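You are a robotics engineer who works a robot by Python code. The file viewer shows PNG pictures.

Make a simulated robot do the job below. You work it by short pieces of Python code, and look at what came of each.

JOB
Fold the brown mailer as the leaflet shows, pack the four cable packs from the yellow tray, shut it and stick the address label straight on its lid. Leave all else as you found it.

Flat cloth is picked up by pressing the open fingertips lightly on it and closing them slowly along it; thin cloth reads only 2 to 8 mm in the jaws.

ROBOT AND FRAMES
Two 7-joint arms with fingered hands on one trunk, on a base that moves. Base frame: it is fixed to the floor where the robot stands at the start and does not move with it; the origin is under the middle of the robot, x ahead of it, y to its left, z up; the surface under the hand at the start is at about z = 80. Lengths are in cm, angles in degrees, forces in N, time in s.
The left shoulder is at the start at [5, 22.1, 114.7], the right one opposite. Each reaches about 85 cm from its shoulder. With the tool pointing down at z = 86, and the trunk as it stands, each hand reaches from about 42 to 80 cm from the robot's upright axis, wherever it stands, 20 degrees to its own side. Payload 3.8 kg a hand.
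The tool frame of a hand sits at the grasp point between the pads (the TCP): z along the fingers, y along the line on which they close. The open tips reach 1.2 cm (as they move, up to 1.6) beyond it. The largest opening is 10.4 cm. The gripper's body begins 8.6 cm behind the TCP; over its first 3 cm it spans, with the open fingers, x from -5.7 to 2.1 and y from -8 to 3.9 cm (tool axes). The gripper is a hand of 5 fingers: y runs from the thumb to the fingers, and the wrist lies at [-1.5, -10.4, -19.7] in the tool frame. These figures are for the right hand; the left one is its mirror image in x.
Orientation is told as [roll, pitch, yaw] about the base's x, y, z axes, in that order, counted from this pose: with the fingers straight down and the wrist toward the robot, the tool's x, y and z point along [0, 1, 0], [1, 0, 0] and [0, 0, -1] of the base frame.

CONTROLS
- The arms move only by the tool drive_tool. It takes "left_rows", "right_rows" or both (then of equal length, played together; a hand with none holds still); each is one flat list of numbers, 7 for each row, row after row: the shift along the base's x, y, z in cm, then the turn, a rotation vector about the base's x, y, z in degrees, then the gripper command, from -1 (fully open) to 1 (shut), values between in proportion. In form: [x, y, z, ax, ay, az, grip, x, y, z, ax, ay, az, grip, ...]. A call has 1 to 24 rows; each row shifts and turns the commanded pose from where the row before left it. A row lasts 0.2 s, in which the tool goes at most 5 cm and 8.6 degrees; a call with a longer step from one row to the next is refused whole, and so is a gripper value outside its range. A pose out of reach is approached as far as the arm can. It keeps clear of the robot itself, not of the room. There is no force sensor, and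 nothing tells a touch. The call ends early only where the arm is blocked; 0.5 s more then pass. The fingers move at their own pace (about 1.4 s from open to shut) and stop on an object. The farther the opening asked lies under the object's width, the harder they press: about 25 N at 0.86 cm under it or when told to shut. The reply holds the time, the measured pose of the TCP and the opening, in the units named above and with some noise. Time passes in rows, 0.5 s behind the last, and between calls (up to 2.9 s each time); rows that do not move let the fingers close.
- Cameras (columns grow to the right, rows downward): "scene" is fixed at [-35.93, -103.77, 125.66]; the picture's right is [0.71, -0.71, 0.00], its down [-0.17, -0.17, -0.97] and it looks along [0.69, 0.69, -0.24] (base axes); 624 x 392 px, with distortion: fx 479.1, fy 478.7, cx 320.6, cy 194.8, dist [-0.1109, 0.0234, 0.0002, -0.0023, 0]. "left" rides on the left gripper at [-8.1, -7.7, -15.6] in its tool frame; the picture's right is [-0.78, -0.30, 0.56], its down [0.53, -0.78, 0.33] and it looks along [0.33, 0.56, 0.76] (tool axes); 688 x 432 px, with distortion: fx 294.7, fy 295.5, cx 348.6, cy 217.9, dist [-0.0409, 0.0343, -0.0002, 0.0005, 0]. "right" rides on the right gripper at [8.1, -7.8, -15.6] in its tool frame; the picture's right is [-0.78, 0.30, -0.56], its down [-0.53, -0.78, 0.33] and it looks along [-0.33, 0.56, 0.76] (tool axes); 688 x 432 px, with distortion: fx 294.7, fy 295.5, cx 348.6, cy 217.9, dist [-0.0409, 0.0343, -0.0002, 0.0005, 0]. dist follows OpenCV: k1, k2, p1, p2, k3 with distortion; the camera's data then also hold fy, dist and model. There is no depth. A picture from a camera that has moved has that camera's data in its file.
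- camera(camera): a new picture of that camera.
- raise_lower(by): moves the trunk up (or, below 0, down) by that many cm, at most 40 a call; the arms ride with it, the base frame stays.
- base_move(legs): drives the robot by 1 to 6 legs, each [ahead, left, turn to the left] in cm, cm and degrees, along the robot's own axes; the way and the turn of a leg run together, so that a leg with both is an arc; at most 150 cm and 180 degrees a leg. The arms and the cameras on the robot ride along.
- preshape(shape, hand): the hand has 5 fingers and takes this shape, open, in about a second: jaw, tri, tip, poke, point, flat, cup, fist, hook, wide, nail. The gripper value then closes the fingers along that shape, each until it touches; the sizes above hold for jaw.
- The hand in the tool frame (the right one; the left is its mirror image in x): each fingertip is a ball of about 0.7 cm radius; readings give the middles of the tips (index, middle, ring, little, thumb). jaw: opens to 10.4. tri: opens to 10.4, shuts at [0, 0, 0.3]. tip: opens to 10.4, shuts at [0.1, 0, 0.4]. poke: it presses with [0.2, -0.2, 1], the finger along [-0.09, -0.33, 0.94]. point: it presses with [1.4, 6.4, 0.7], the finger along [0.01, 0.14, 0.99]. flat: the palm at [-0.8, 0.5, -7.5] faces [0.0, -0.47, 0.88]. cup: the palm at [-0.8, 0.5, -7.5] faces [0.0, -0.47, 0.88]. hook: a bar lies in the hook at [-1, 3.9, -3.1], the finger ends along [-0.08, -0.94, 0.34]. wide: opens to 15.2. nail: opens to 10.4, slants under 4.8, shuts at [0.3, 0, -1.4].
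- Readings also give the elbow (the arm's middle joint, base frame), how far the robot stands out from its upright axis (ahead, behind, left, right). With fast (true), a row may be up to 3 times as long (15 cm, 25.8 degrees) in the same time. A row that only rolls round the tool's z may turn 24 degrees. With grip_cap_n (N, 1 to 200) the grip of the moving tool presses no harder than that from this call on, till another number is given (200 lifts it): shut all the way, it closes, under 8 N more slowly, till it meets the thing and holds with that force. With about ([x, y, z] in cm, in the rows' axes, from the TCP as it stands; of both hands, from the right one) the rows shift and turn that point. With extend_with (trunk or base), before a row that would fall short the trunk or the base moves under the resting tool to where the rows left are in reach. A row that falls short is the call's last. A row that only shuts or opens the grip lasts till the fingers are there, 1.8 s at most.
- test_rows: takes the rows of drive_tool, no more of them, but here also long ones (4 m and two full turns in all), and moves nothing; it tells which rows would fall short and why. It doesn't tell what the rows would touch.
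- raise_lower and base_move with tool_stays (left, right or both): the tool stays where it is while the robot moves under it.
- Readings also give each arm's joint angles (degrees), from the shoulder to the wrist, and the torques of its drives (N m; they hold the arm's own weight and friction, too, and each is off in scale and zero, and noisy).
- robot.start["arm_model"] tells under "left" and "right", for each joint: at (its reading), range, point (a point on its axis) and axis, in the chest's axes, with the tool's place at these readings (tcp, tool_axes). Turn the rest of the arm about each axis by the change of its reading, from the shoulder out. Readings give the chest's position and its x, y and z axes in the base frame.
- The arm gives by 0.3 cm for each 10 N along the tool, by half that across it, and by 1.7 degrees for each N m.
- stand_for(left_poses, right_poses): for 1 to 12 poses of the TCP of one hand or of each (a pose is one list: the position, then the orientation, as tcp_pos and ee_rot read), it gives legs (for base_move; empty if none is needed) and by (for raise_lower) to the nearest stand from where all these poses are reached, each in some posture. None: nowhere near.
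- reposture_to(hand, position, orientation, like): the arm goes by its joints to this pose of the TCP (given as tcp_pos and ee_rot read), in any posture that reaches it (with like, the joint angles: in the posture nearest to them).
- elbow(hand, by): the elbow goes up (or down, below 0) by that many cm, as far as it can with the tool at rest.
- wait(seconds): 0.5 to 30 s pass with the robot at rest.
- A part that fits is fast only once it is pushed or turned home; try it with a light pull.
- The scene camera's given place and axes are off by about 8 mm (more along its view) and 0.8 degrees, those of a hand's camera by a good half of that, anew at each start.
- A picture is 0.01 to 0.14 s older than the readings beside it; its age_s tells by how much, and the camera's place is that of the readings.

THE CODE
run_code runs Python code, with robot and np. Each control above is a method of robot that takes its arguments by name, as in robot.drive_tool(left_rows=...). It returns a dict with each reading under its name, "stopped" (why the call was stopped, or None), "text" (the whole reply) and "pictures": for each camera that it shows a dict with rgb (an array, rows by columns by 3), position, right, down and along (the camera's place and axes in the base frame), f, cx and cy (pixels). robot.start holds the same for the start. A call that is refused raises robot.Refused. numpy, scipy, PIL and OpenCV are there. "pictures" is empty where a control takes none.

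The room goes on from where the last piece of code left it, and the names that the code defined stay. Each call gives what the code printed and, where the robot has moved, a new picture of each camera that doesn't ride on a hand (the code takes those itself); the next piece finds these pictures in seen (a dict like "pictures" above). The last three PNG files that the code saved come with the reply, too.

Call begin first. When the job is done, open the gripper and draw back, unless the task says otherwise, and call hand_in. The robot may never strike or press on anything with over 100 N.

Request:
begin()

```text
The code runs in /workdir/runs/start0.
time: 0.0
left_tcp_pos: [60.79, 9.59, 108.23]
left_ee_rot: [0.1, 0.0, 0.0]
left_finger_gap: 10.38
left_shape: jaw
left_fingertips: [[-0.56, 5.77, 0.22], [1.17, 5.95, 0.4], [2.75, 5.89, 0.0], [4.27, 5.77, -1.93], [0.04, -5.81, 0.21]]
left_joint angles: [71.0, 6.3, -24.5, 88.8, 16.8, -109.8, 25.8]
left_joint torques: [16.45, 0.05, 3.27, 4.89, -0.19, 0.79, -0.03]
left_elbow: [32.23, 24.05, 103.67]
right_tcp_pos: [37.1, -38.83, 102.92]
right_ee_rot: [0.0, 0.0, -0.1]
right_finger_gap: 10.37
right_shape: jaw
right_fingertips: [[0.55, 5.82, 0.26], [-1.14, 5.96, 0.41], [-2.8, 5.86, -0.02], [-4.29, 5.76, -1.91], [-0.02, -5.89, 0.21]]
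right_joint angles: [50.2, 131.3, -40.8, 135.0, 105.0, -40.3, 20.5]
right_joint torques: [2.18, 7.04, 5.97, -4.23, -0.29, 0.68, 0.1]
right_elbow: [-5.27, -45.17, 129.37]
trunk travel left (down, up): [-22.5, 23.1]
robot x, y, heading: [-0.24, 0.65, 0.2]
stands out: [68.4, 31.6, 30.6, 52.6]
chest position: [1.02, -0.07, 115.25]
chest axes: [[0.99, 0.0, -0.141], [0.0, 1.0, 0.0001], [0.141, -0.0001, 0.99]]
at 0 s; pictures: scene
```

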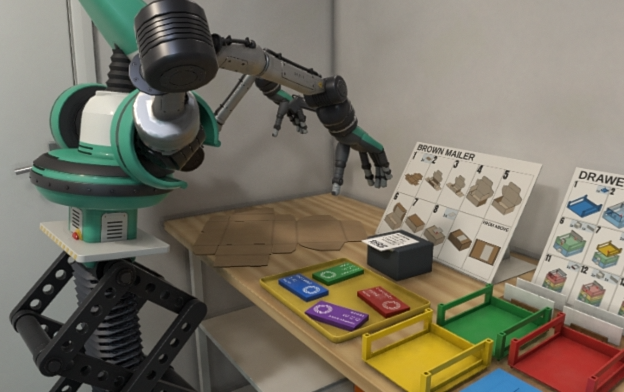

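```python
from PIL import Image
import cv2, json
print(robot.start.keys())
print(robot.start['arm_model'])
def save(p,name,scale=1):
    im=Image.fromarray(p['rgb'])
    if scale!=1: im=im.resize((int(im.width*scale),int(im.height*scale)),Image.LANCZOS)
    im.save(name)
for c in ['left','right','scene']:
    r=robot.camera(camera=c)
    p=r['pictures'][c]
    print(c,{k:v for k,v in p.items() if k!='rgb'})
    save(p,c+'.png',2)
```

```text
dict_keys(['stopped', 'text', 'time', 'left_tcp_pos', 'left_ee_rot', 'left_finger_gap', 'left_shape', 'left_fingertips', 'left_joint angles', 'left_joint torques', 'left_elbow', 'right_tcp_pos', 'right_ee_rot', 'right_finger_gap', 'right_shape', 'right_fingertips', 'right_joint angles', 'right_joint torques', 'right_elbow', 'trunk travel left (down, up)', 'robot x, y, heading', 'stands out', 'chest position', 'chest axes', 'pictures', 'arm_model'])
{'left': {'at': [71.04, 6.34, -24.51, 88.83, 16.79, -109.81, 25.84], 'range': [[-66.0, 170.0], [-23.0, 147.0], [-147.0, 147.0], [2.0, 144.0], [-164.0, 164.0], [-115.0, 115.0], [-172.0, 172.0]], 'point': [[3.97, 15.22, 0.02], [3.97, 22.12, 0.02], [12.21, 23.09, -2.81], [32.43, 24.12, -6.9], [38.94, 20.17, 0.9], [46.92, 11.03, 19.61], [50.81, 11.03, 15.73]], 'axis': [[0.0, -1.0, 0.0001], [0.3246, 0.0001, 0.9458], [-0.9401, -0.1103, 0.3227], [-0.0397, -0.9044, -0.4249], [-0.3577, 0.4099, -0.839], [-0.3075, -0.9001, -0.3086], [-0.7083, -0.0001, 0.7059]], 'slides': [False, False, False, False, False, False, False], 'tcp': [60.04, 9.53, 1.56], 'tool_axes': [[-0.0002, 1.0, -0.0001], [0.99, 0.0002, 0.1408], [0.1408, -0.0001, -0.99]]}, 'right': {'at': [50.23, 131.34, -40.77, 135.02, 105.01, -40.31, 20.48], 'range': [[-66.0, 170.0], [-23.0, 147.0], [-147.0, 147.0], [2.0, 144.0], [-164.0, 164.0], [-115.0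, 115.0], [-172.0, 172.0]], 'point': [[3.97, -15.2, 0.02], [3.97, -22.1, 0.02], [-0.48, -28.68, 3.73], [-8.31, -45.3, 13.16], [2.59, -45.4, 13.46], [24.18, -40.35, 11.03], [28.07, -40.35, 7.15]], 'axis': [[0.0, -1.0, 0.0001], [-0.6395, -0.0001, -0.7688], [-0.5078, -0.7508, 0.4225], [-0.0196, 0.5003, 0.8656], [0.968, 0.2262, -0.1089], [0.2468, -0.9368, 0.2478], [0.7084, 0.0, -0.7058]], 'slides': [False, False, False, False, False, False, False], 'tcp': [37.3, -38.85, -7.02], 'tool_axes': [[0.0001, 1.0, 0.0001], [0.99, -0.0001, 0.141], [0.141, 0.0001, -0.99]]}}
left {'position': array([ 53.08,   1.32, 123.84]), 'right': array([-0.2961, -0.7768, -0.5558]), 'down': array([-0.7778,  0.5339, -0.3319]), 'along': array([ 0.5545,  0.334 , -0.7622]), 'f': 294.7, 'cx': 348.6, 'cy': 217.9, 'fy': 295.5, 'dist': array([-0.0409,  0.0343, -0.0002,  0.0005,  0.    ]), 'model': 'radial', 'age_s': 0.029}
right {'position': array([ 29.38, -30.87, 118.56]), 'right': array([ 0.2965, -0.7749,  0.5582]), 'down': array([-0.7768, -0.5357, -0.3311]), 'along': array([ 0.5556, -0.3355, -0.7607]), 'f': 294.7, 'cx': 348.6, 'cy': 217.9, 'fy': 295.5, 'dist': array([-0.0409,  0.0343, -0.0002,  0.0005,  0.    ]), 'model': 'radial', 'age_s': 0.025}
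scene {'position': array([ -35.93, -103.77,  125.66]), 'right': array([ 0.7075, -0.7067,  0.    ]), 'down': array([-0.1708, -0.171 , -0.9704]), 'along': array([ 0.6858,  0.6865, -0.2417]), 'f': 479.1, 'cx': 320.6, 'cy': 194.8, 'fy': 478.7, 'dist': array([-0.1109,  0.0234,  0.0002, -0.0023,  0.    ]), 'model': 'radial', 'age_s': 0.028}
at 0 s; pictures: left.png, right.png, scene.png
```

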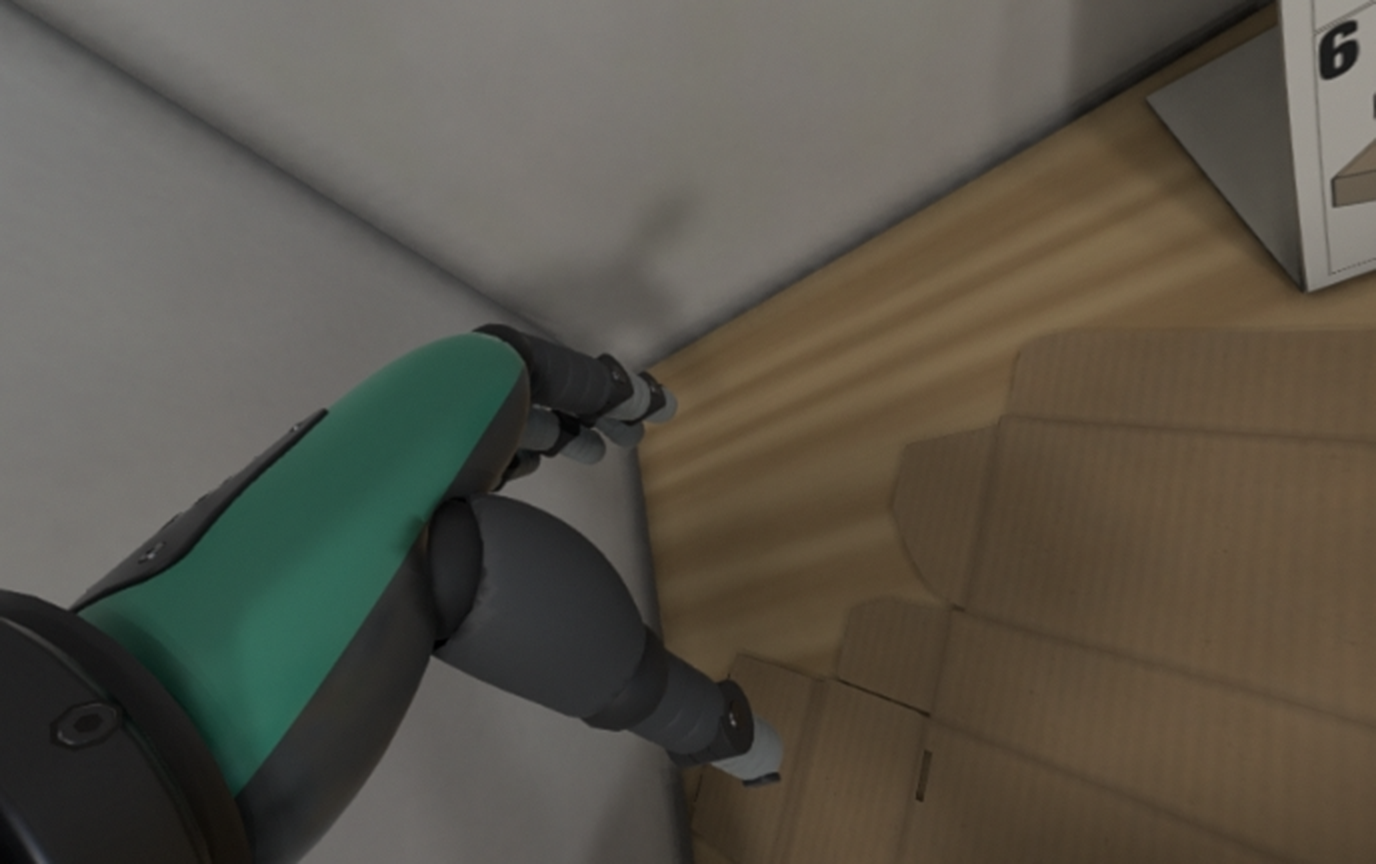

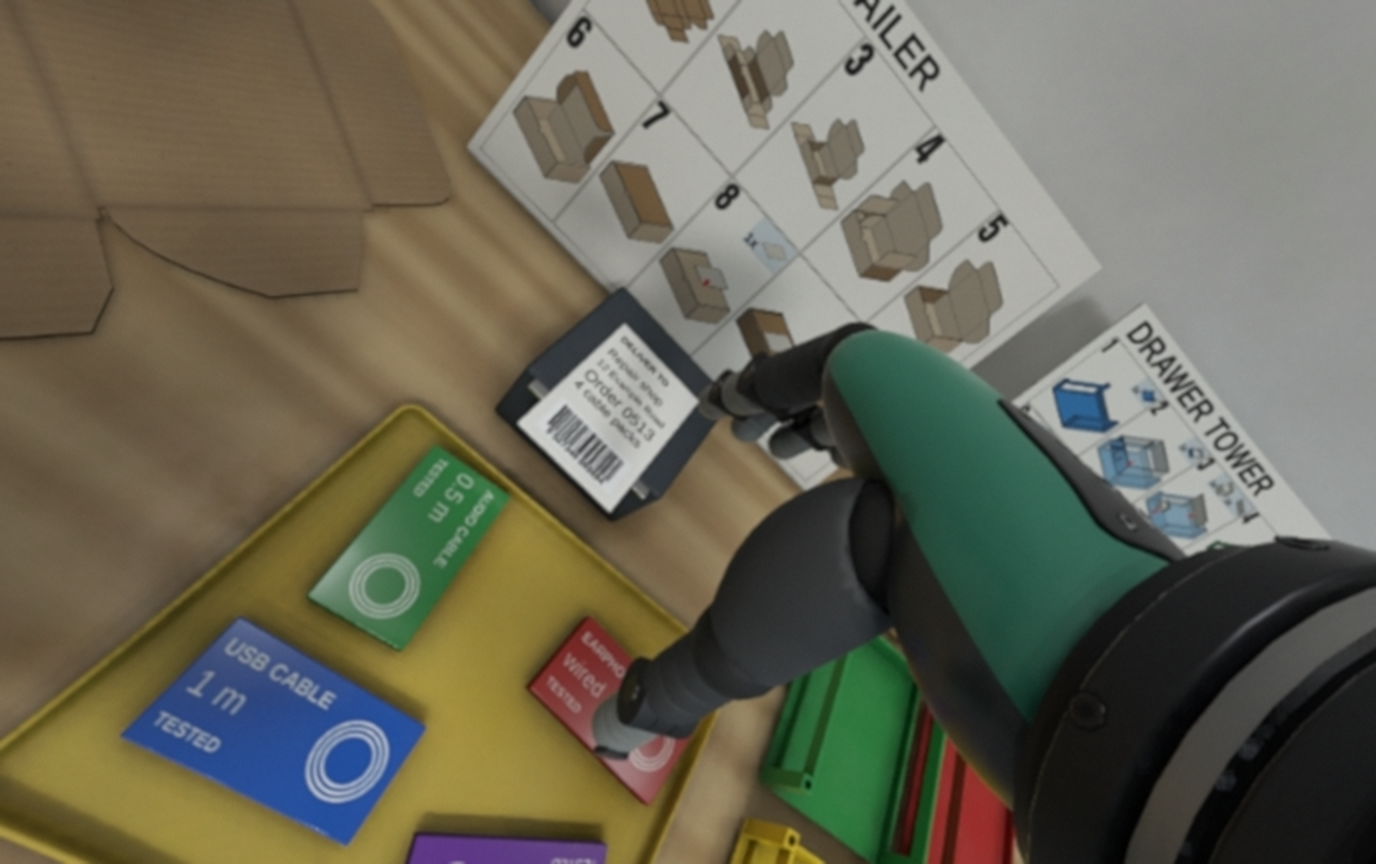

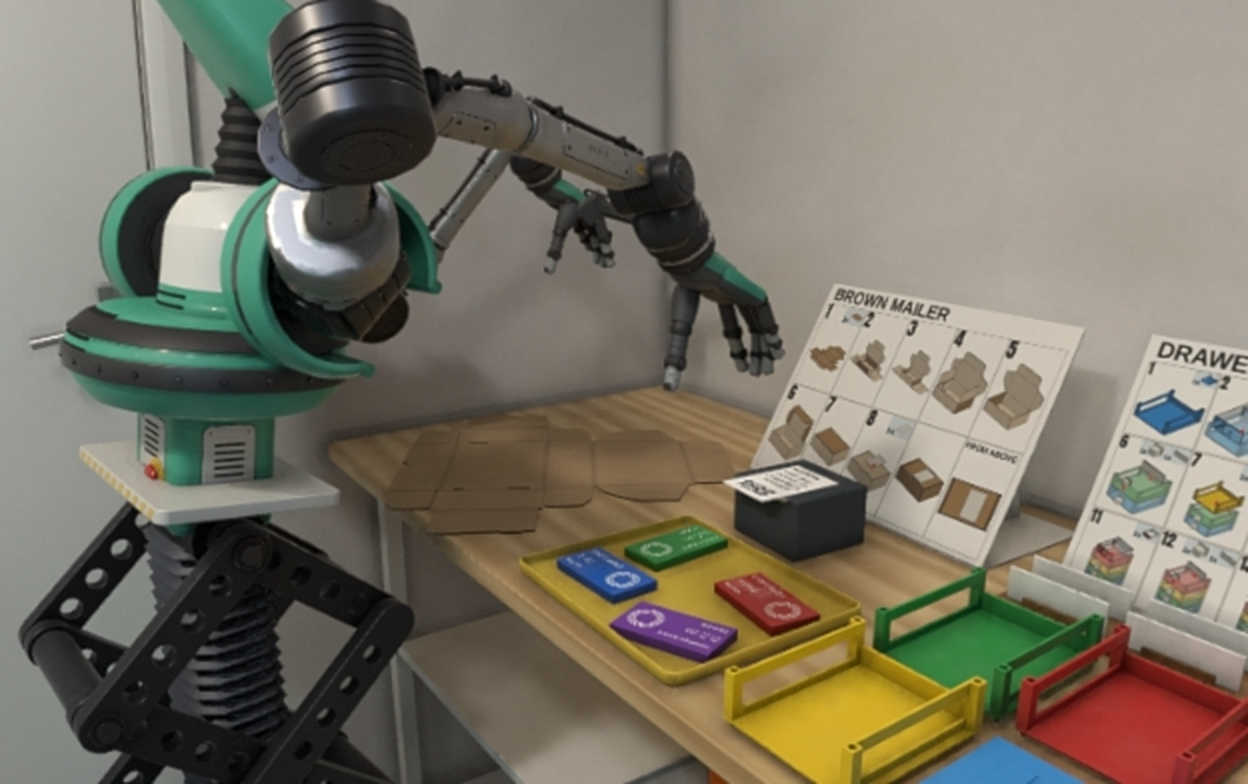

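```python
from scipy.spatial.transform import Rotation as Rot
import time as _t
R0=np.array([[0,1,0],[1,0,0],[0,0,-1]],float).T
def rpy2R(rpy): return Rot.from_euler('xyz',rpy,degrees=True).as_matrix()@R0
def R2rpy(R): return Rot.from_matrix(R@R0.T).as_euler('xyz',degrees=True)
def K(p): return np.array([[p['f'],0,p['cx']],[0,p.get('fy',p['f']),p['cy']],[0,0,1]],float)
def Rc(p): return np.array([p['right'],p['down'],p['along']],float)
def proj(p,P):
    P=np.atleast_2d(np.array(P,float)); X=(P-np.array(p['position']))@Rc(p).T
    z=X[:,2]; zz=np.where(z>1e-3,z,1e-3)
    x=X[:,0]/zz;y=X[:,1]/zz; k1,k2,p1,p2,k3=p['dist']; r2=x*x+y*y
    d=1+k1*r2+k2*r2**2+k3*r2**3
    xd=x*d+2*p1*x*y+p2*(r2+2*x*x); yd=y*d+p1*(r2+2*y*y)+2*p2*x*y
    uv=np.stack([p['f']*xd+p['cx'],p['fy']*yd+p['cy']],1)
    uv[(z<=1e-3)|(r2>3.0)]=-1e4
    return uv
def ray(p,u,v):
    n=cv2.undistortPoints(np.array([[[u,v]]],float),K(p),np.array(p['dist'],float))[0,0]
    d=Rc(p).T@np.array([n[0],n[1],1.0]); return np.array(p['position'],float),d/np.linalg.norm(d)
def hit(p,u,v,z=80.):
    o,d=ray(p,u,v); return o+d*(z-o[2])/d[2]
def tri(obs):
    A=np.zeros((3,3));b=np.zeros(3);rs=[]
    for p,u,v in obs:
        o,d=ray(p,u,v);M=np.eye(3)-np.outer(d,d);A+=M;b+=M@o;rs.append((o,M))
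    X=np.linalg.solve(A,b); return X,[round(float(np.linalg.norm(M@(X-o))),2) for o,M in rs]
def ortho(p,x0,x1,y0,y1,z=80.,s=20,grid=5,name=None):
    # picture: up = +x, left = +y
    xs=x1-np.arange(int((x1-x0)*s))/s; ys=y1-np.arange(int((y1-y0)*s))/s
    Y,X=np.meshgrid(ys,xs); P=np.stack([X.ravel(),Y.ravel(),np.full(X.size,z)],1)
    uv=proj(p,P).astype(np.float32)
    im=cv2.remap(p['rgb'],uv[:,0].reshape(X.shape),uv[:,1].reshape(X.shape),cv2.INTER_CUBIC).copy()
    if grid:
        for x in np.arange(np.ceil(x0/grid)*grid,x1,grid):
            r=int(round((x1-x)*s)); cv2.putText(im,'%g'%x,(2,r-2),0,0.45,(0,255,255),1)
            for y in np.arange(np.ceil(y0/grid)*grid,y1,grid):
                c=int(round((y1-y)*s)); cv2.drawMarker(im,(c,r),(0,255,255),cv2.MARKER_CROSS,7,1)
        for y in np.arange(np.ceil(y0/grid)*grid,y1,grid):
            c=int(round((y1-y)*s)); cv2.putText(im,'%g'%y,(c+2,12),0,0.45,(0,255,255),1)
    if name: Image.fromarray(im).save(name)
    return im
PICS=[]
def cam(c,name=None,scale=2):
    r=robot.camera(camera=c); p=r['pictures'][c]; p['rd']={k:v for k,v in r.items() if k not in('pictures','text')}; p['cam']=c
    PICS.append(p)
    if name: save(p,name,scale)
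    return p
pl0=cam('left');pr0=cam('right');ps0=cam('scene')
ortho(ps0,10,90,-70,40,s=10,name='o_s.png')
ortho(pl0,10,90,-70,40,s=10,name='o_l.png')
ortho(pr0,10,90,-70,40,s=10,name='o_r.png')
print(robot.camera(camera='left')['text'])
```

```text
taken
at 0 s; pictures: o_s.png, o_l.png, o_r.png
```

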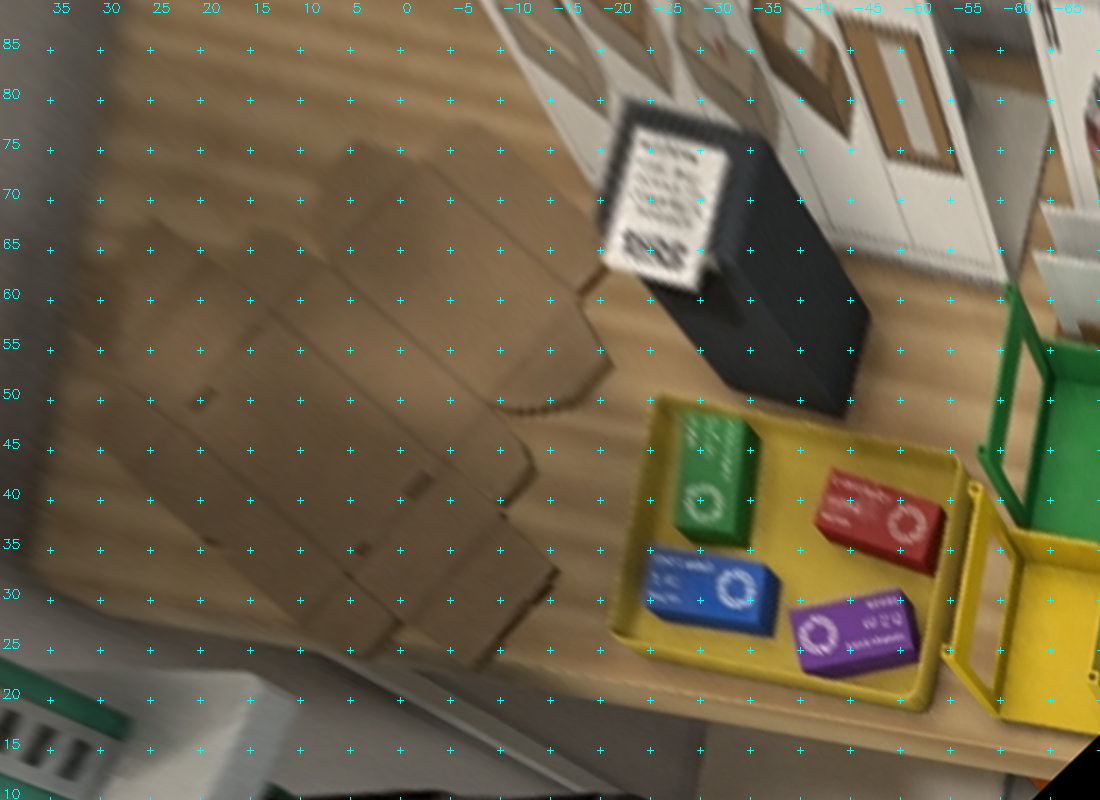

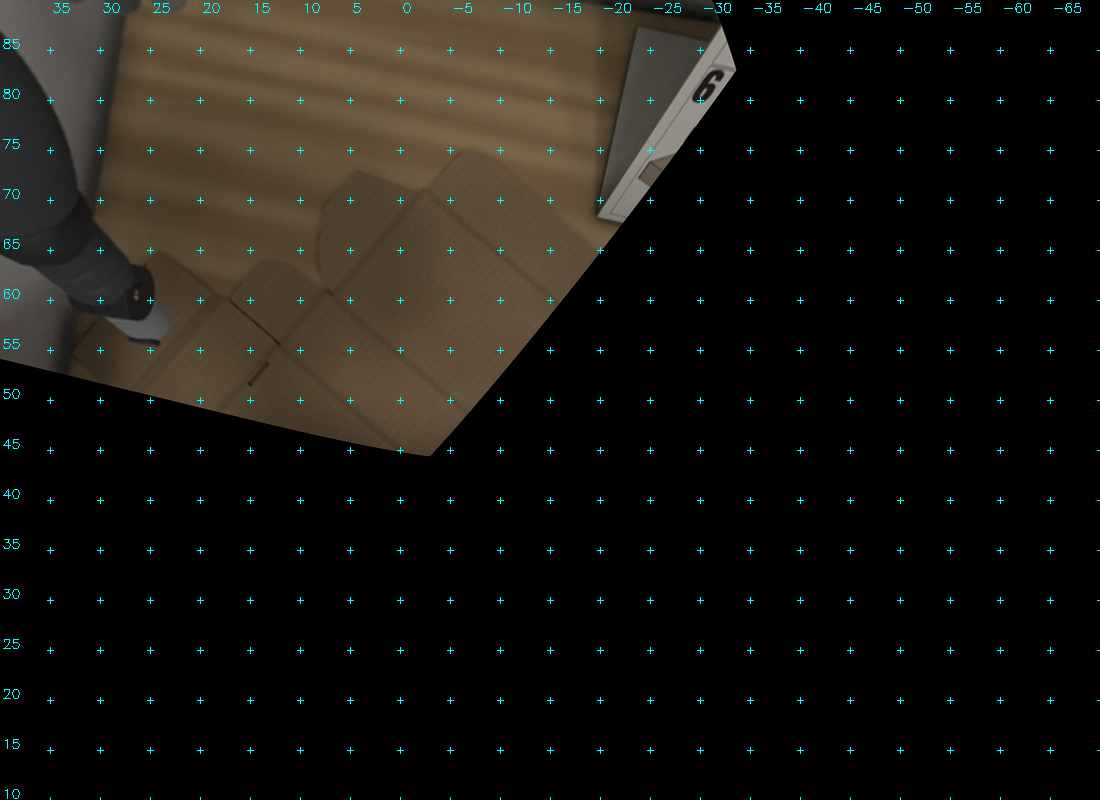

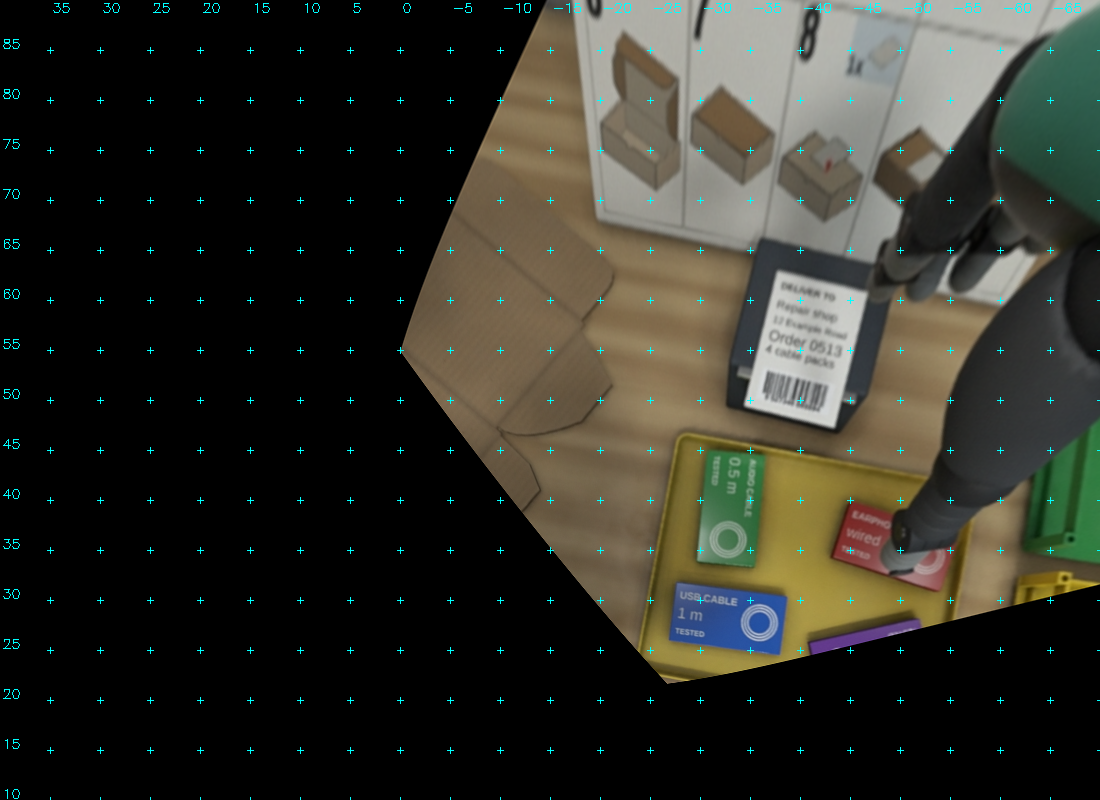

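```python
print(tri([(ps0,1084/2,327/2),(pr0,1100/2,268/2)]))
print(tri([(ps0,987/2,570/2),(pr0,806/2,488/2)]))
print(tri([(pl0,1307/2,291/2),(pr0,469/2,148/2)]))
print('label',tri([(ps0,724/2,481/2),(pr0,518/2,426/2)]),tri([(ps0,770/2,501/2),(pr0,611/2,513/2)]))
ST={'last':robot.start}
GRIP={'left':-1.,'right':-1.}
CMD={}
def upd(r):
    if 'left_tcp_pos' in r: ST['last']=r
    return r
def pose(h):
    r=ST['last']; return np.array(r[h+'_tcp_pos'],float),rpy2R(r[h+'_ee_rot'])
def sync(h=None):
    for k in ([h] if h else ['left','right']): CMD[k]=pose(k)
sync()
def show(r=None,hs=('left','right')):
    r=r or ST['last']
    print('t',r['time'],'stopped',r['stopped'])
    for h in hs:
        print(' ',h,r[h+'_tcp_pos'],r[h+'_ee_rot'],'gap',r[h+'_finger_gap'],'err',np.round(np.array(r[h+'_tcp_pos'])-CMD[h][0],2),'q',r[h+'_joint angles'],'elb',r[h+'_elbow'])
def toR(o):
    o=np.array(o,float); return o if o.shape==(3,3) else rpy2R(o)
def seg(p0,Ra,p1,Rb,n):
    rv=Rot.from_matrix(Rb@Ra.T).as_rotvec()
    return [(p0+(p1-p0)*i/n,Rot.from_rotvec(rv*i/n).as_matrix()@Ra) for i in range(1,n+1)]
def nsteps(p0,Ra,p1,Rb,v,w):
    a=np.degrees(np.linalg.norm(Rot.from_matrix(Rb@Ra.T).as_rotvec()))
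    return max(1,int(np.ceil(np.linalg.norm(p1-p0)/v-1e-6)),int(np.ceil(a/w-1e-6)))
def rows_from(h,poses,grips):
    p,R=CMD[h]; out=[]
    for (p1,R1),g in zip(poses,grips):
        out.append(list(map(float,p1-p))+list(map(float,Rot.from_matrix(R1@R.T).as_rotvec(degrees=True)))+[float(g)]); p,R=p1,R1
    return out
def play(L=None,Rr=None,gl=None,gr=None,quiet=False,**kw):
    d={}
    if L is not None: d['left']=(L,gl)
    if Rr is not None: d['right']=(Rr,gr)
    n=max(len(v[0]) for v in d.values())
    for h,(ps,g) in list(d.items()):
        ps=list(ps)+[ps[-1]]*(n-len(ps))
        if g is None: g=GRIP[h]
        g=[g]*n if np.isscalar(g) else list(g)+[g[-1]]*(n-len(g))
        d[h]=(ps,g)
    for i in range(0,n,24):
        args={h+'_rows':sum(rows_from(h,ps[i:i+24],g[i:i+24]),[]) for h,(ps,g) in d.items()}
        r=upd(robot.drive_tool(**args,**kw))
        for h,(ps,g) in d.items(): CMD[h]=ps[i:i+24][-1]; GRIP[h]=g[i:i+24][-1]
        if r['stopped']:
            print('STOPPED',r['stopped']); 
            for h in d: sync(h)
            break
    if not quiet: show(r,list(d))
    return r
def path(h,wps,v=4,w=8):
    p,R=CMD[h]; out=[]
    for wp in wps:
        p1=p if wp[0] is None else np.array(wp[0],float); R1=R if (len(wp)<2 or wp[1] is None) else toR(wp[1])
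        out+=seg(p,R,p1,R1,nsteps(p,R,p1,R1,v,w)); p,R=p1,R1
    return out
def go(h,p=None,o=None,g=None,v=4,w=8,**kw):
    ps=path(h,[(p,o)],v,w)
    return play(L=ps,gl=g,**kw) if h=='left' else play(Rr=ps,gr=g,**kw)
def gow(h,wps,g=None,v=4,w=8,**kw):
    ps=path(h,wps,v,w)
    return play(L=ps,gl=g,**kw) if h=='left' else play(Rr=ps,gr=g,**kw)
def rel(h,d,**kw): return go(h,CMD[h][0]+np.array(d,float),**kw)
def test(h,wps):
    p,R=CMD[h]; ps=[]
    for wp in wps:
        p=p if wp[0] is None else np.array(wp[0],float); R=R if (len(wp)<2 or wp[1] is None) else toR(wp[1]); ps.append((p,R))
    r=robot.test_rows(**{h+'_rows':sum(rows_from(h,ps,[GRIP[h]]*len(ps)),[])})
    return r['text']
print(test('right',[([45,-38,110],[0,-25,20])]))
print(test('right',[([50,-30,105],[0,-25,20])]))
```

```text
(array([ 75.6374951 , -64.57430111, 106.00781201]), [0.6, 0.6])
(array([ 61.052555  , -61.56443943,  79.46440524]), [0.76, 0.76])
(array([ 68.51159326, -19.82407778,  79.674619  ]), [0.02, 0.02])
label (array([ 46.16160025, -34.41302426,  87.48556214]), [0.81, 0.81]) (array([ 44.89333378, -42.01627894,  87.11799898]), [1.06, 1.06])
every row is in reach
right fingertips at the last pose, as now bent (base frame): [[49.8, -35.6, 112.3], [50.5, -37.2, 112.2], [50.9, -38.8, 112.6], [50.5, -40.6, 114.2], [40.0, -39.8, 107.4]]
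every row is in reach
right fingertips at the last pose, as now bent (base frame): [[54.8, -27.6, 107.3], [55.5, -29.2, 107.2], [55.9, -30.8, 107.6], [55.5, -32.6, 109.2], [45.0, -31.8, 102.4]]
at 0 s; pictures: scene
```

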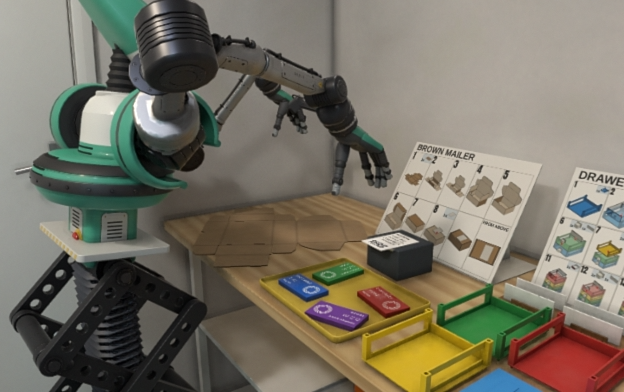

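```python
go('right',[58,-42,103],[0,-25,10])
p1=cam('right','a.png')
def rect(p,O,U,V,w,h,s=30,name=None):
    U=np.array(U,float);V=np.array(V,float)
    a,b=np.meshgrid(np.arange(int(w*s))/s,np.arange(int(h*s))/s)
    P=np.array(O)+a.reshape(-1,1)*U+b.reshape(-1,1)*V
    uv=proj(p,P).astype(np.float32)
    im=cv2.remap(p['rgb'],uv[:,0].reshape(a.shape),uv[:,1].reshape(a.shape),cv2.INTER_LANCZOS4)
    if name: Image.fromarray(im).save(name)
    return im
BL=np.array([68.5,-19.8,80]);BR=np.array([61.3,-61.2,80]);TR=np.array([75.6,-64,106])
LU=(BR-BL)/np.linalg.norm(BR-BL); LV=(BR-TR); LV-=LU*(LV@LU); LH=np.linalg.norm(LV); LV/=LH
TL=BL-LV*LH
rect(p1,TL-LU-LV,LU,LV,44,32,32,'b.png');
```

```text
t 1.9 stopped None
  right [57.84, -41.8, 102.93] [-0.2, -25.0, 10.1] gap 10.36 err [-0.16  0.2  -0.07] q [37.7, 90.2, -26.8, 103.8, 84.2, -30.9, 7.4] elb [7.71, -51.14, 114.76]
at 2 s; pictures: scene, a.png, b.png
```

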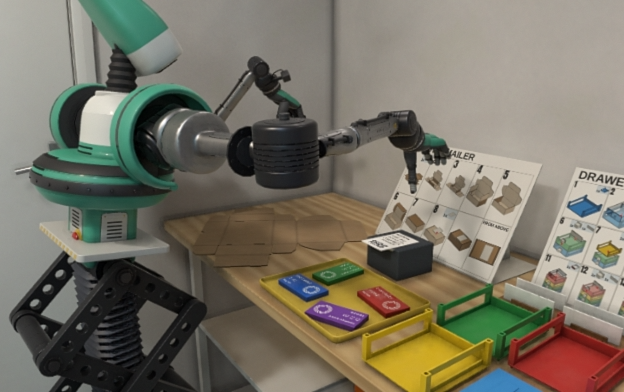

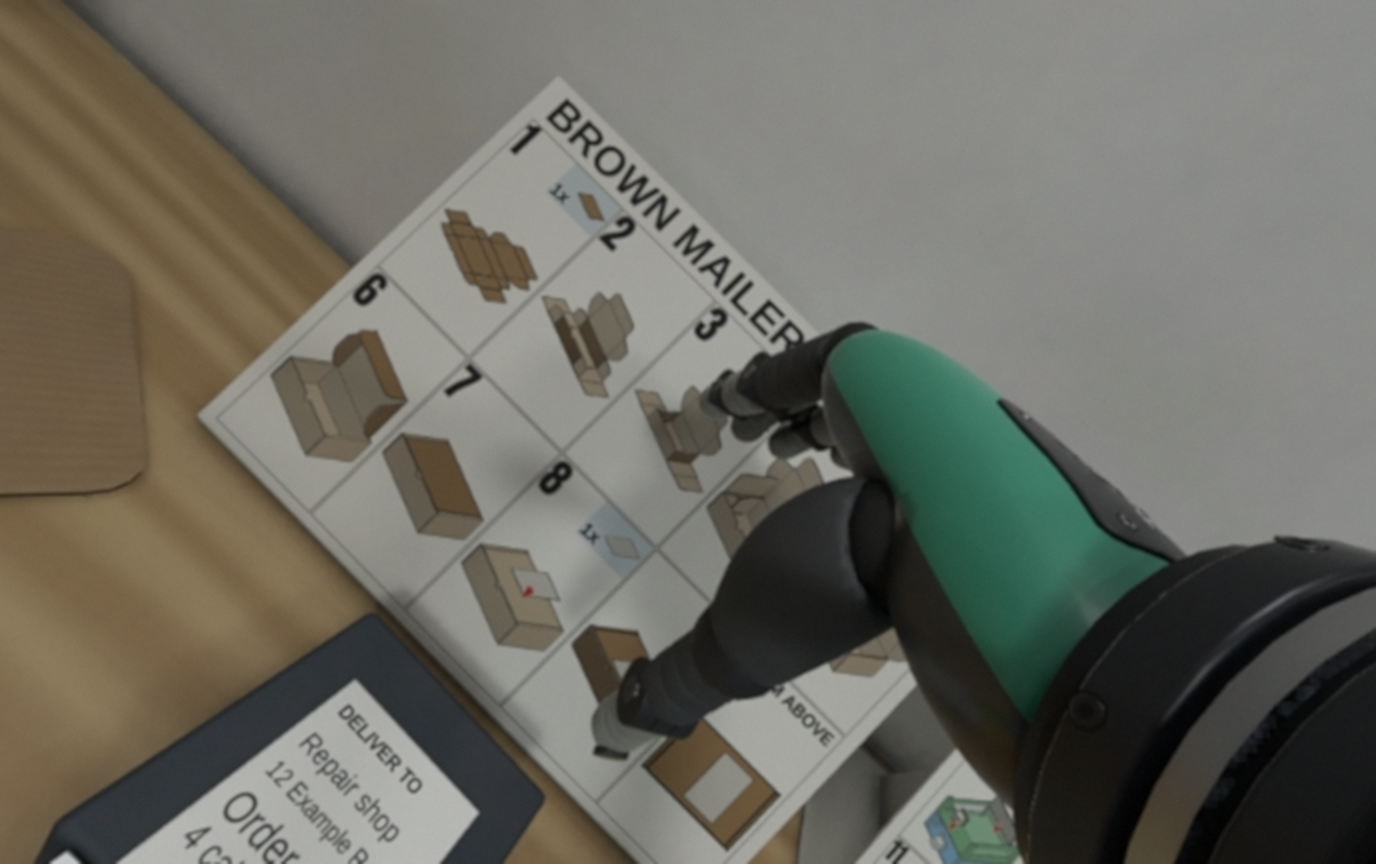

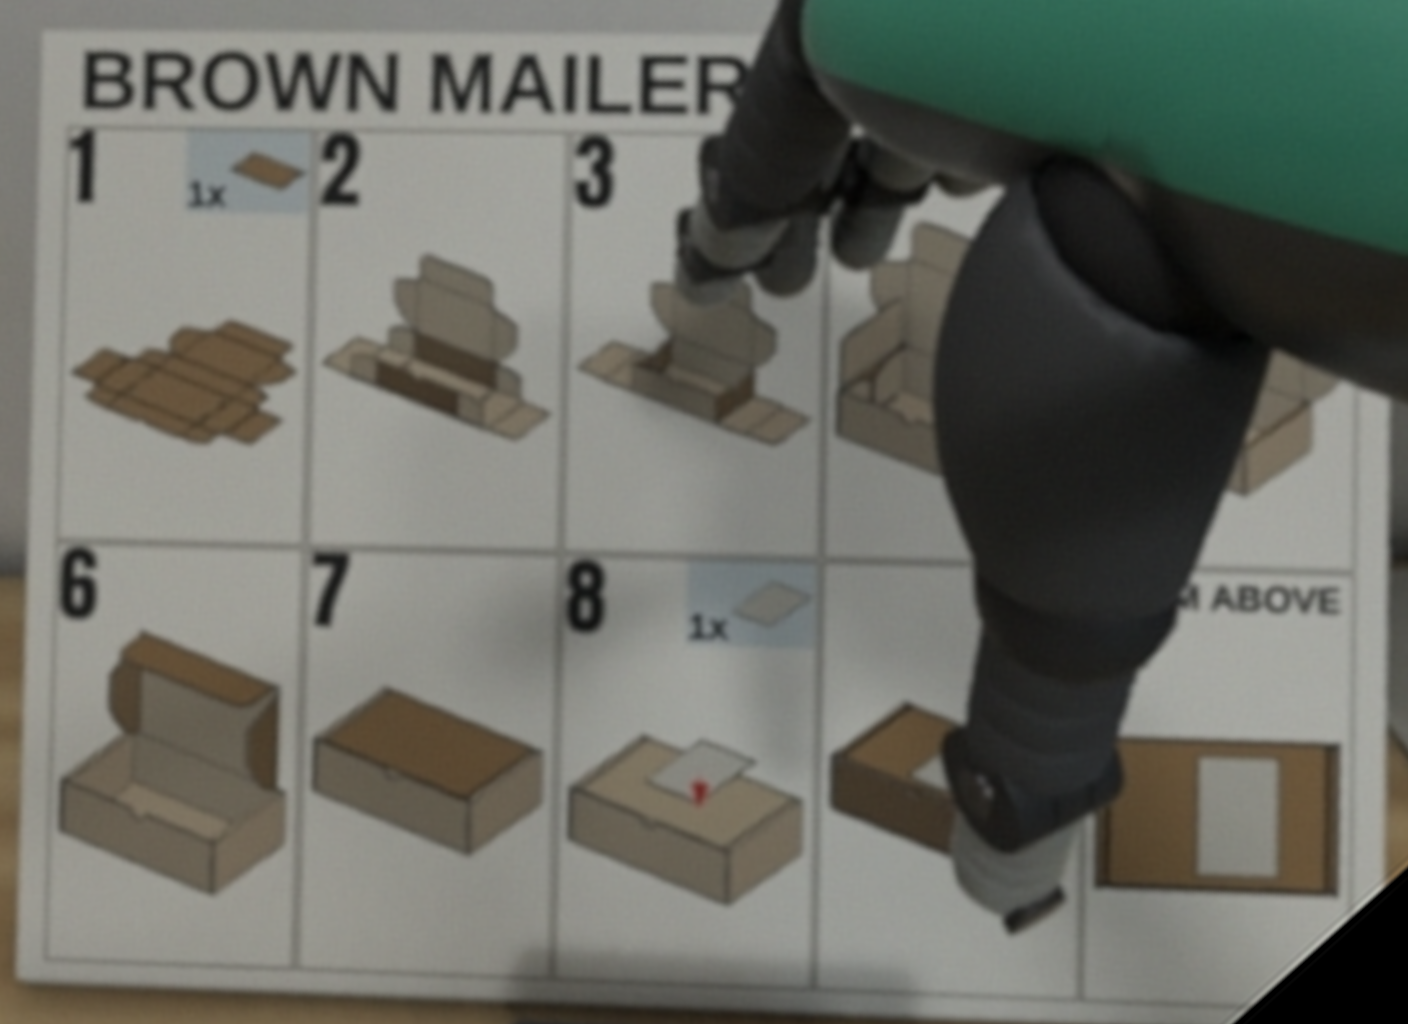

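```python
go('right',[63,-60,108],[0,-20,5])
p2=cam('right','a.png')
rect(p2,TL+LU*7+LV*2,LU,LV,35,16,42,'b.png');
rect(p2,TL+LU*7+LV*15,LU,LV,35,16,42,'c.png');
```

```text
t 3.4 stopped None
  right [62.96, -59.8, 107.93] [0.0, -20.1, 5.2] gap 10.36 err [-0.04  0.2  -0.07] q [75.6, 61.2, -25.4, 49.9, 79.1, -64.6, -31.8] elb [19.93, -46.92, 111.12]
at 3 s; pictures: scene, a.png, b.png, c.png
```

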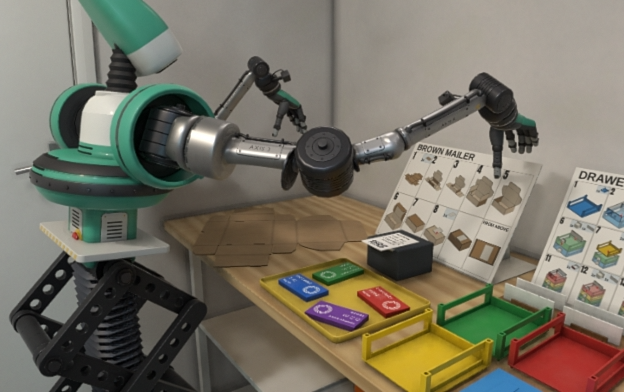

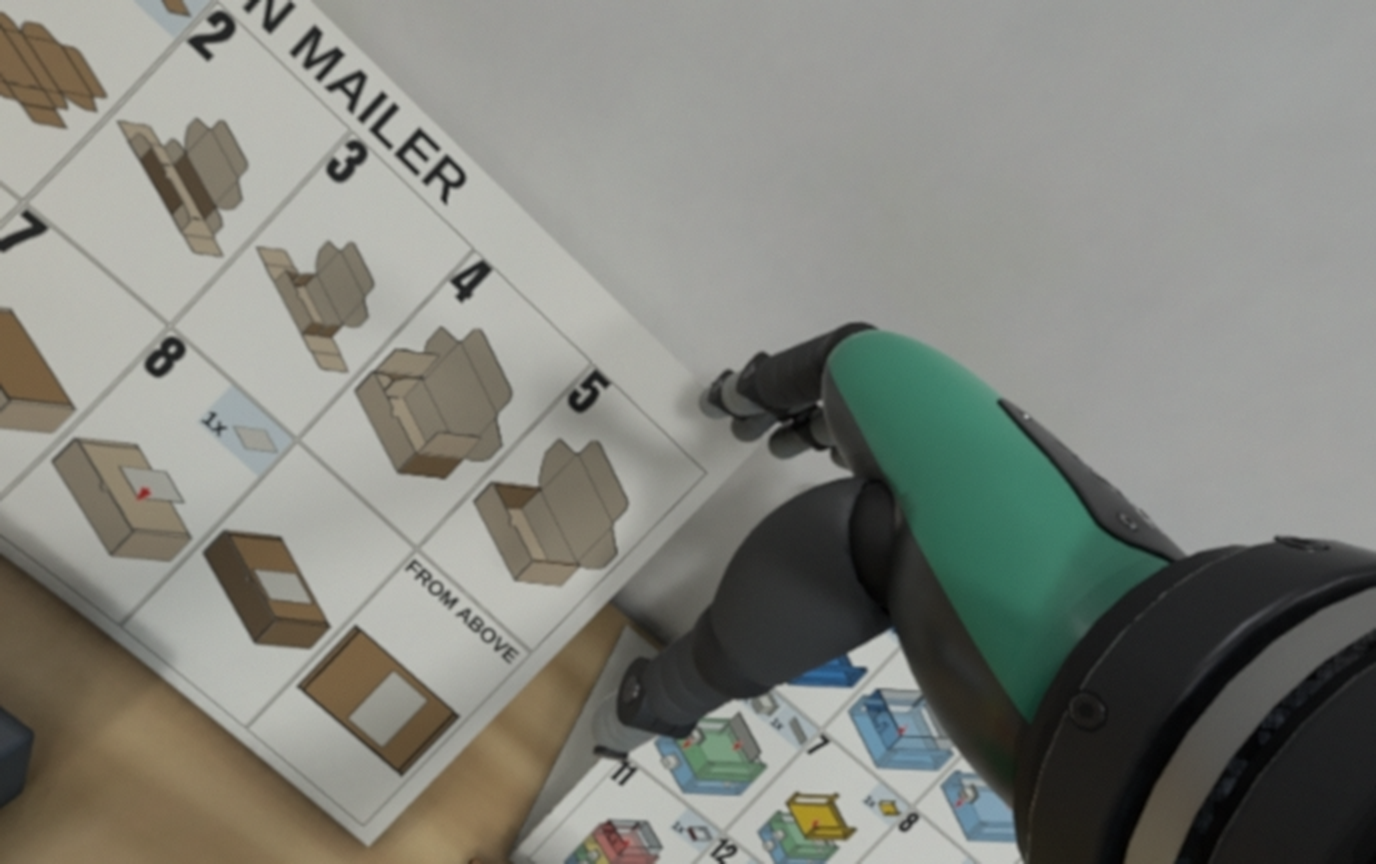

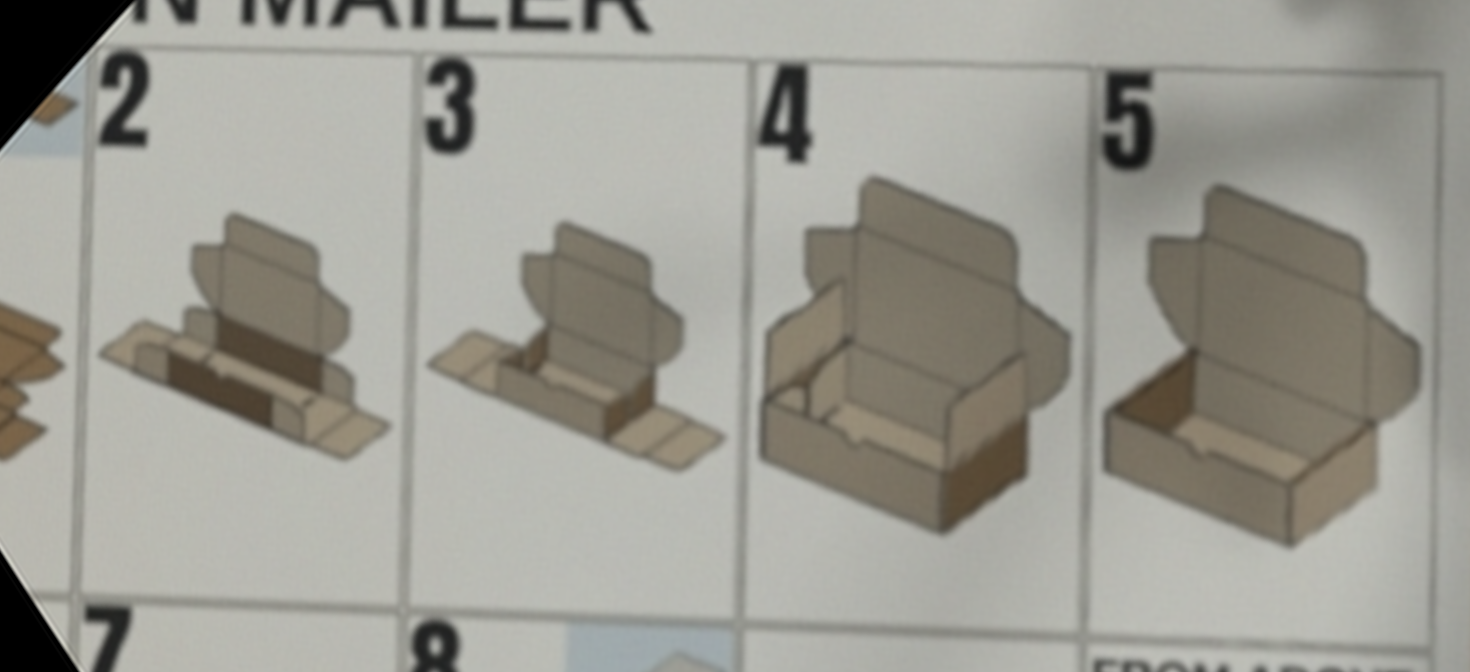

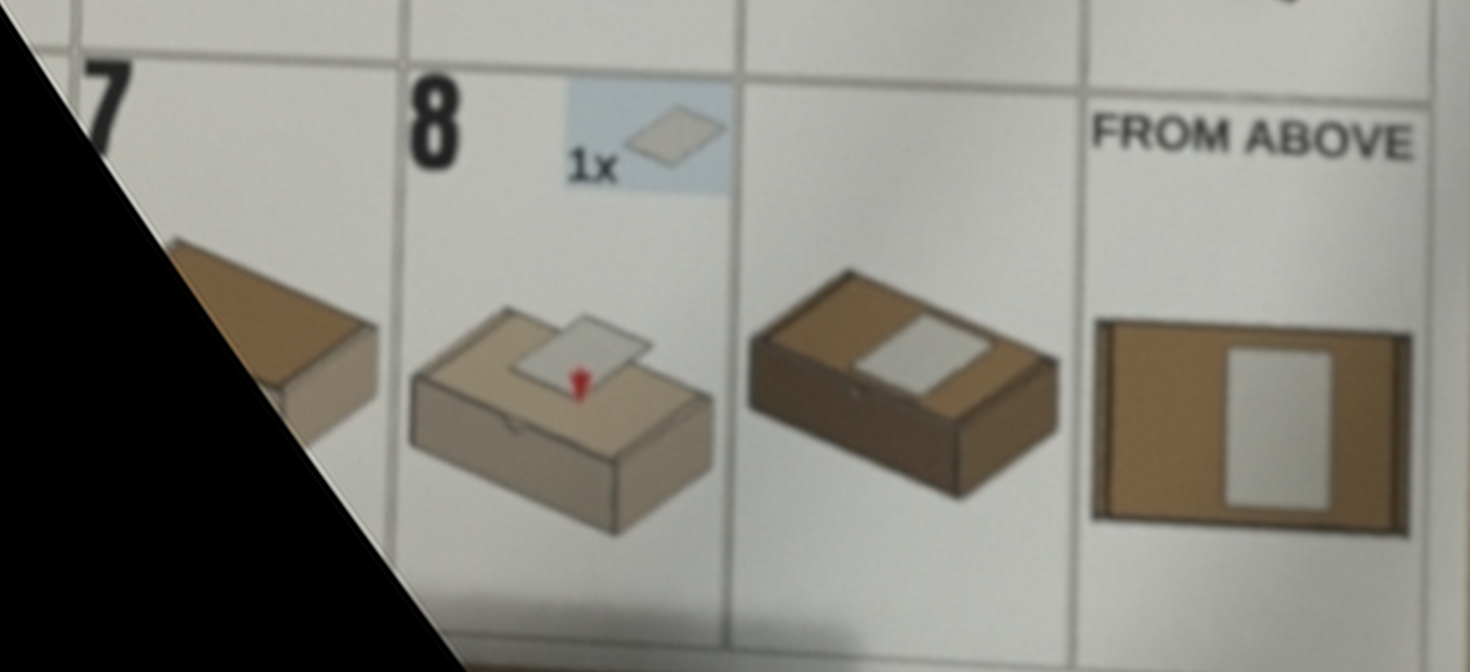

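```python
go('right',[50,-35,108],[0,0,10])
print(test('right',[([42,-15,105],[0,10,20])]))
print(test('left',[([50,20,108],[0,10,-20])]))
play(L=path('left',[([48,18,108],[0,10,-10])]),Rr=path('right',[([42,-18,105],[0,10,20])]))
pa=cam('left','a.png');pb=cam('right','b.png')
```

```text
t 5.4 stopped None
  right [49.89, -34.89, 108.05] [-0.1, -0.3, 10.2] gap 10.36 err [-0.11  0.11  0.05] q [61.5, 75.7, -26.7, 110.2, 79.3, -83.3, 17.4] elb [13.31, -50.14, 112.03]
every row is in reach
right fingertips at the last pose, as now bent (base frame): [[47.1, -12.6, 103.8], [47.7, -14.1, 103.7], [48.4, -15.7, 104.1], [49.0, -17.1, 106.0], [36.5, -17.1, 105.9]]
every row is in reach
left fingertips at the last pose, as now bent (base frame): [[55.1, 17.4, 106.8], [55.7, 19.0, 106.7], [56.5, 20.5, 107.0], [57.0, 21.9, 108.9], [44.5, 21.9, 108.9]]
STOPPED stopped in row 4 (left hand): the arm was blocked; the commanded pose is now the measured one
t 6.5 stopped stopped in row 4 (left hand): the arm was blocked; the commanded pose is now the measured one
  left [55.15, 12.96, 108.2] [0.1, 4.0, -4.7] gap 10.39 err [0. 0. 0.] q [70.6, 20.6, -28.5, 101.0, 36.5, -114.6, 31.3] elb [30.69, 31.0, 104.33]
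  right [46.89, -28.36, 106.66] [-0.2, 3.4, 14.0] gap 10.36 err [0. 0. 0.] q [65.2, 71.5, -30.8, 118.9, 78.6, -89.1, 25.3] elb [15.26, -49.33, 111.31]
at 7 s; pictures: scene, a.png, b.png
```

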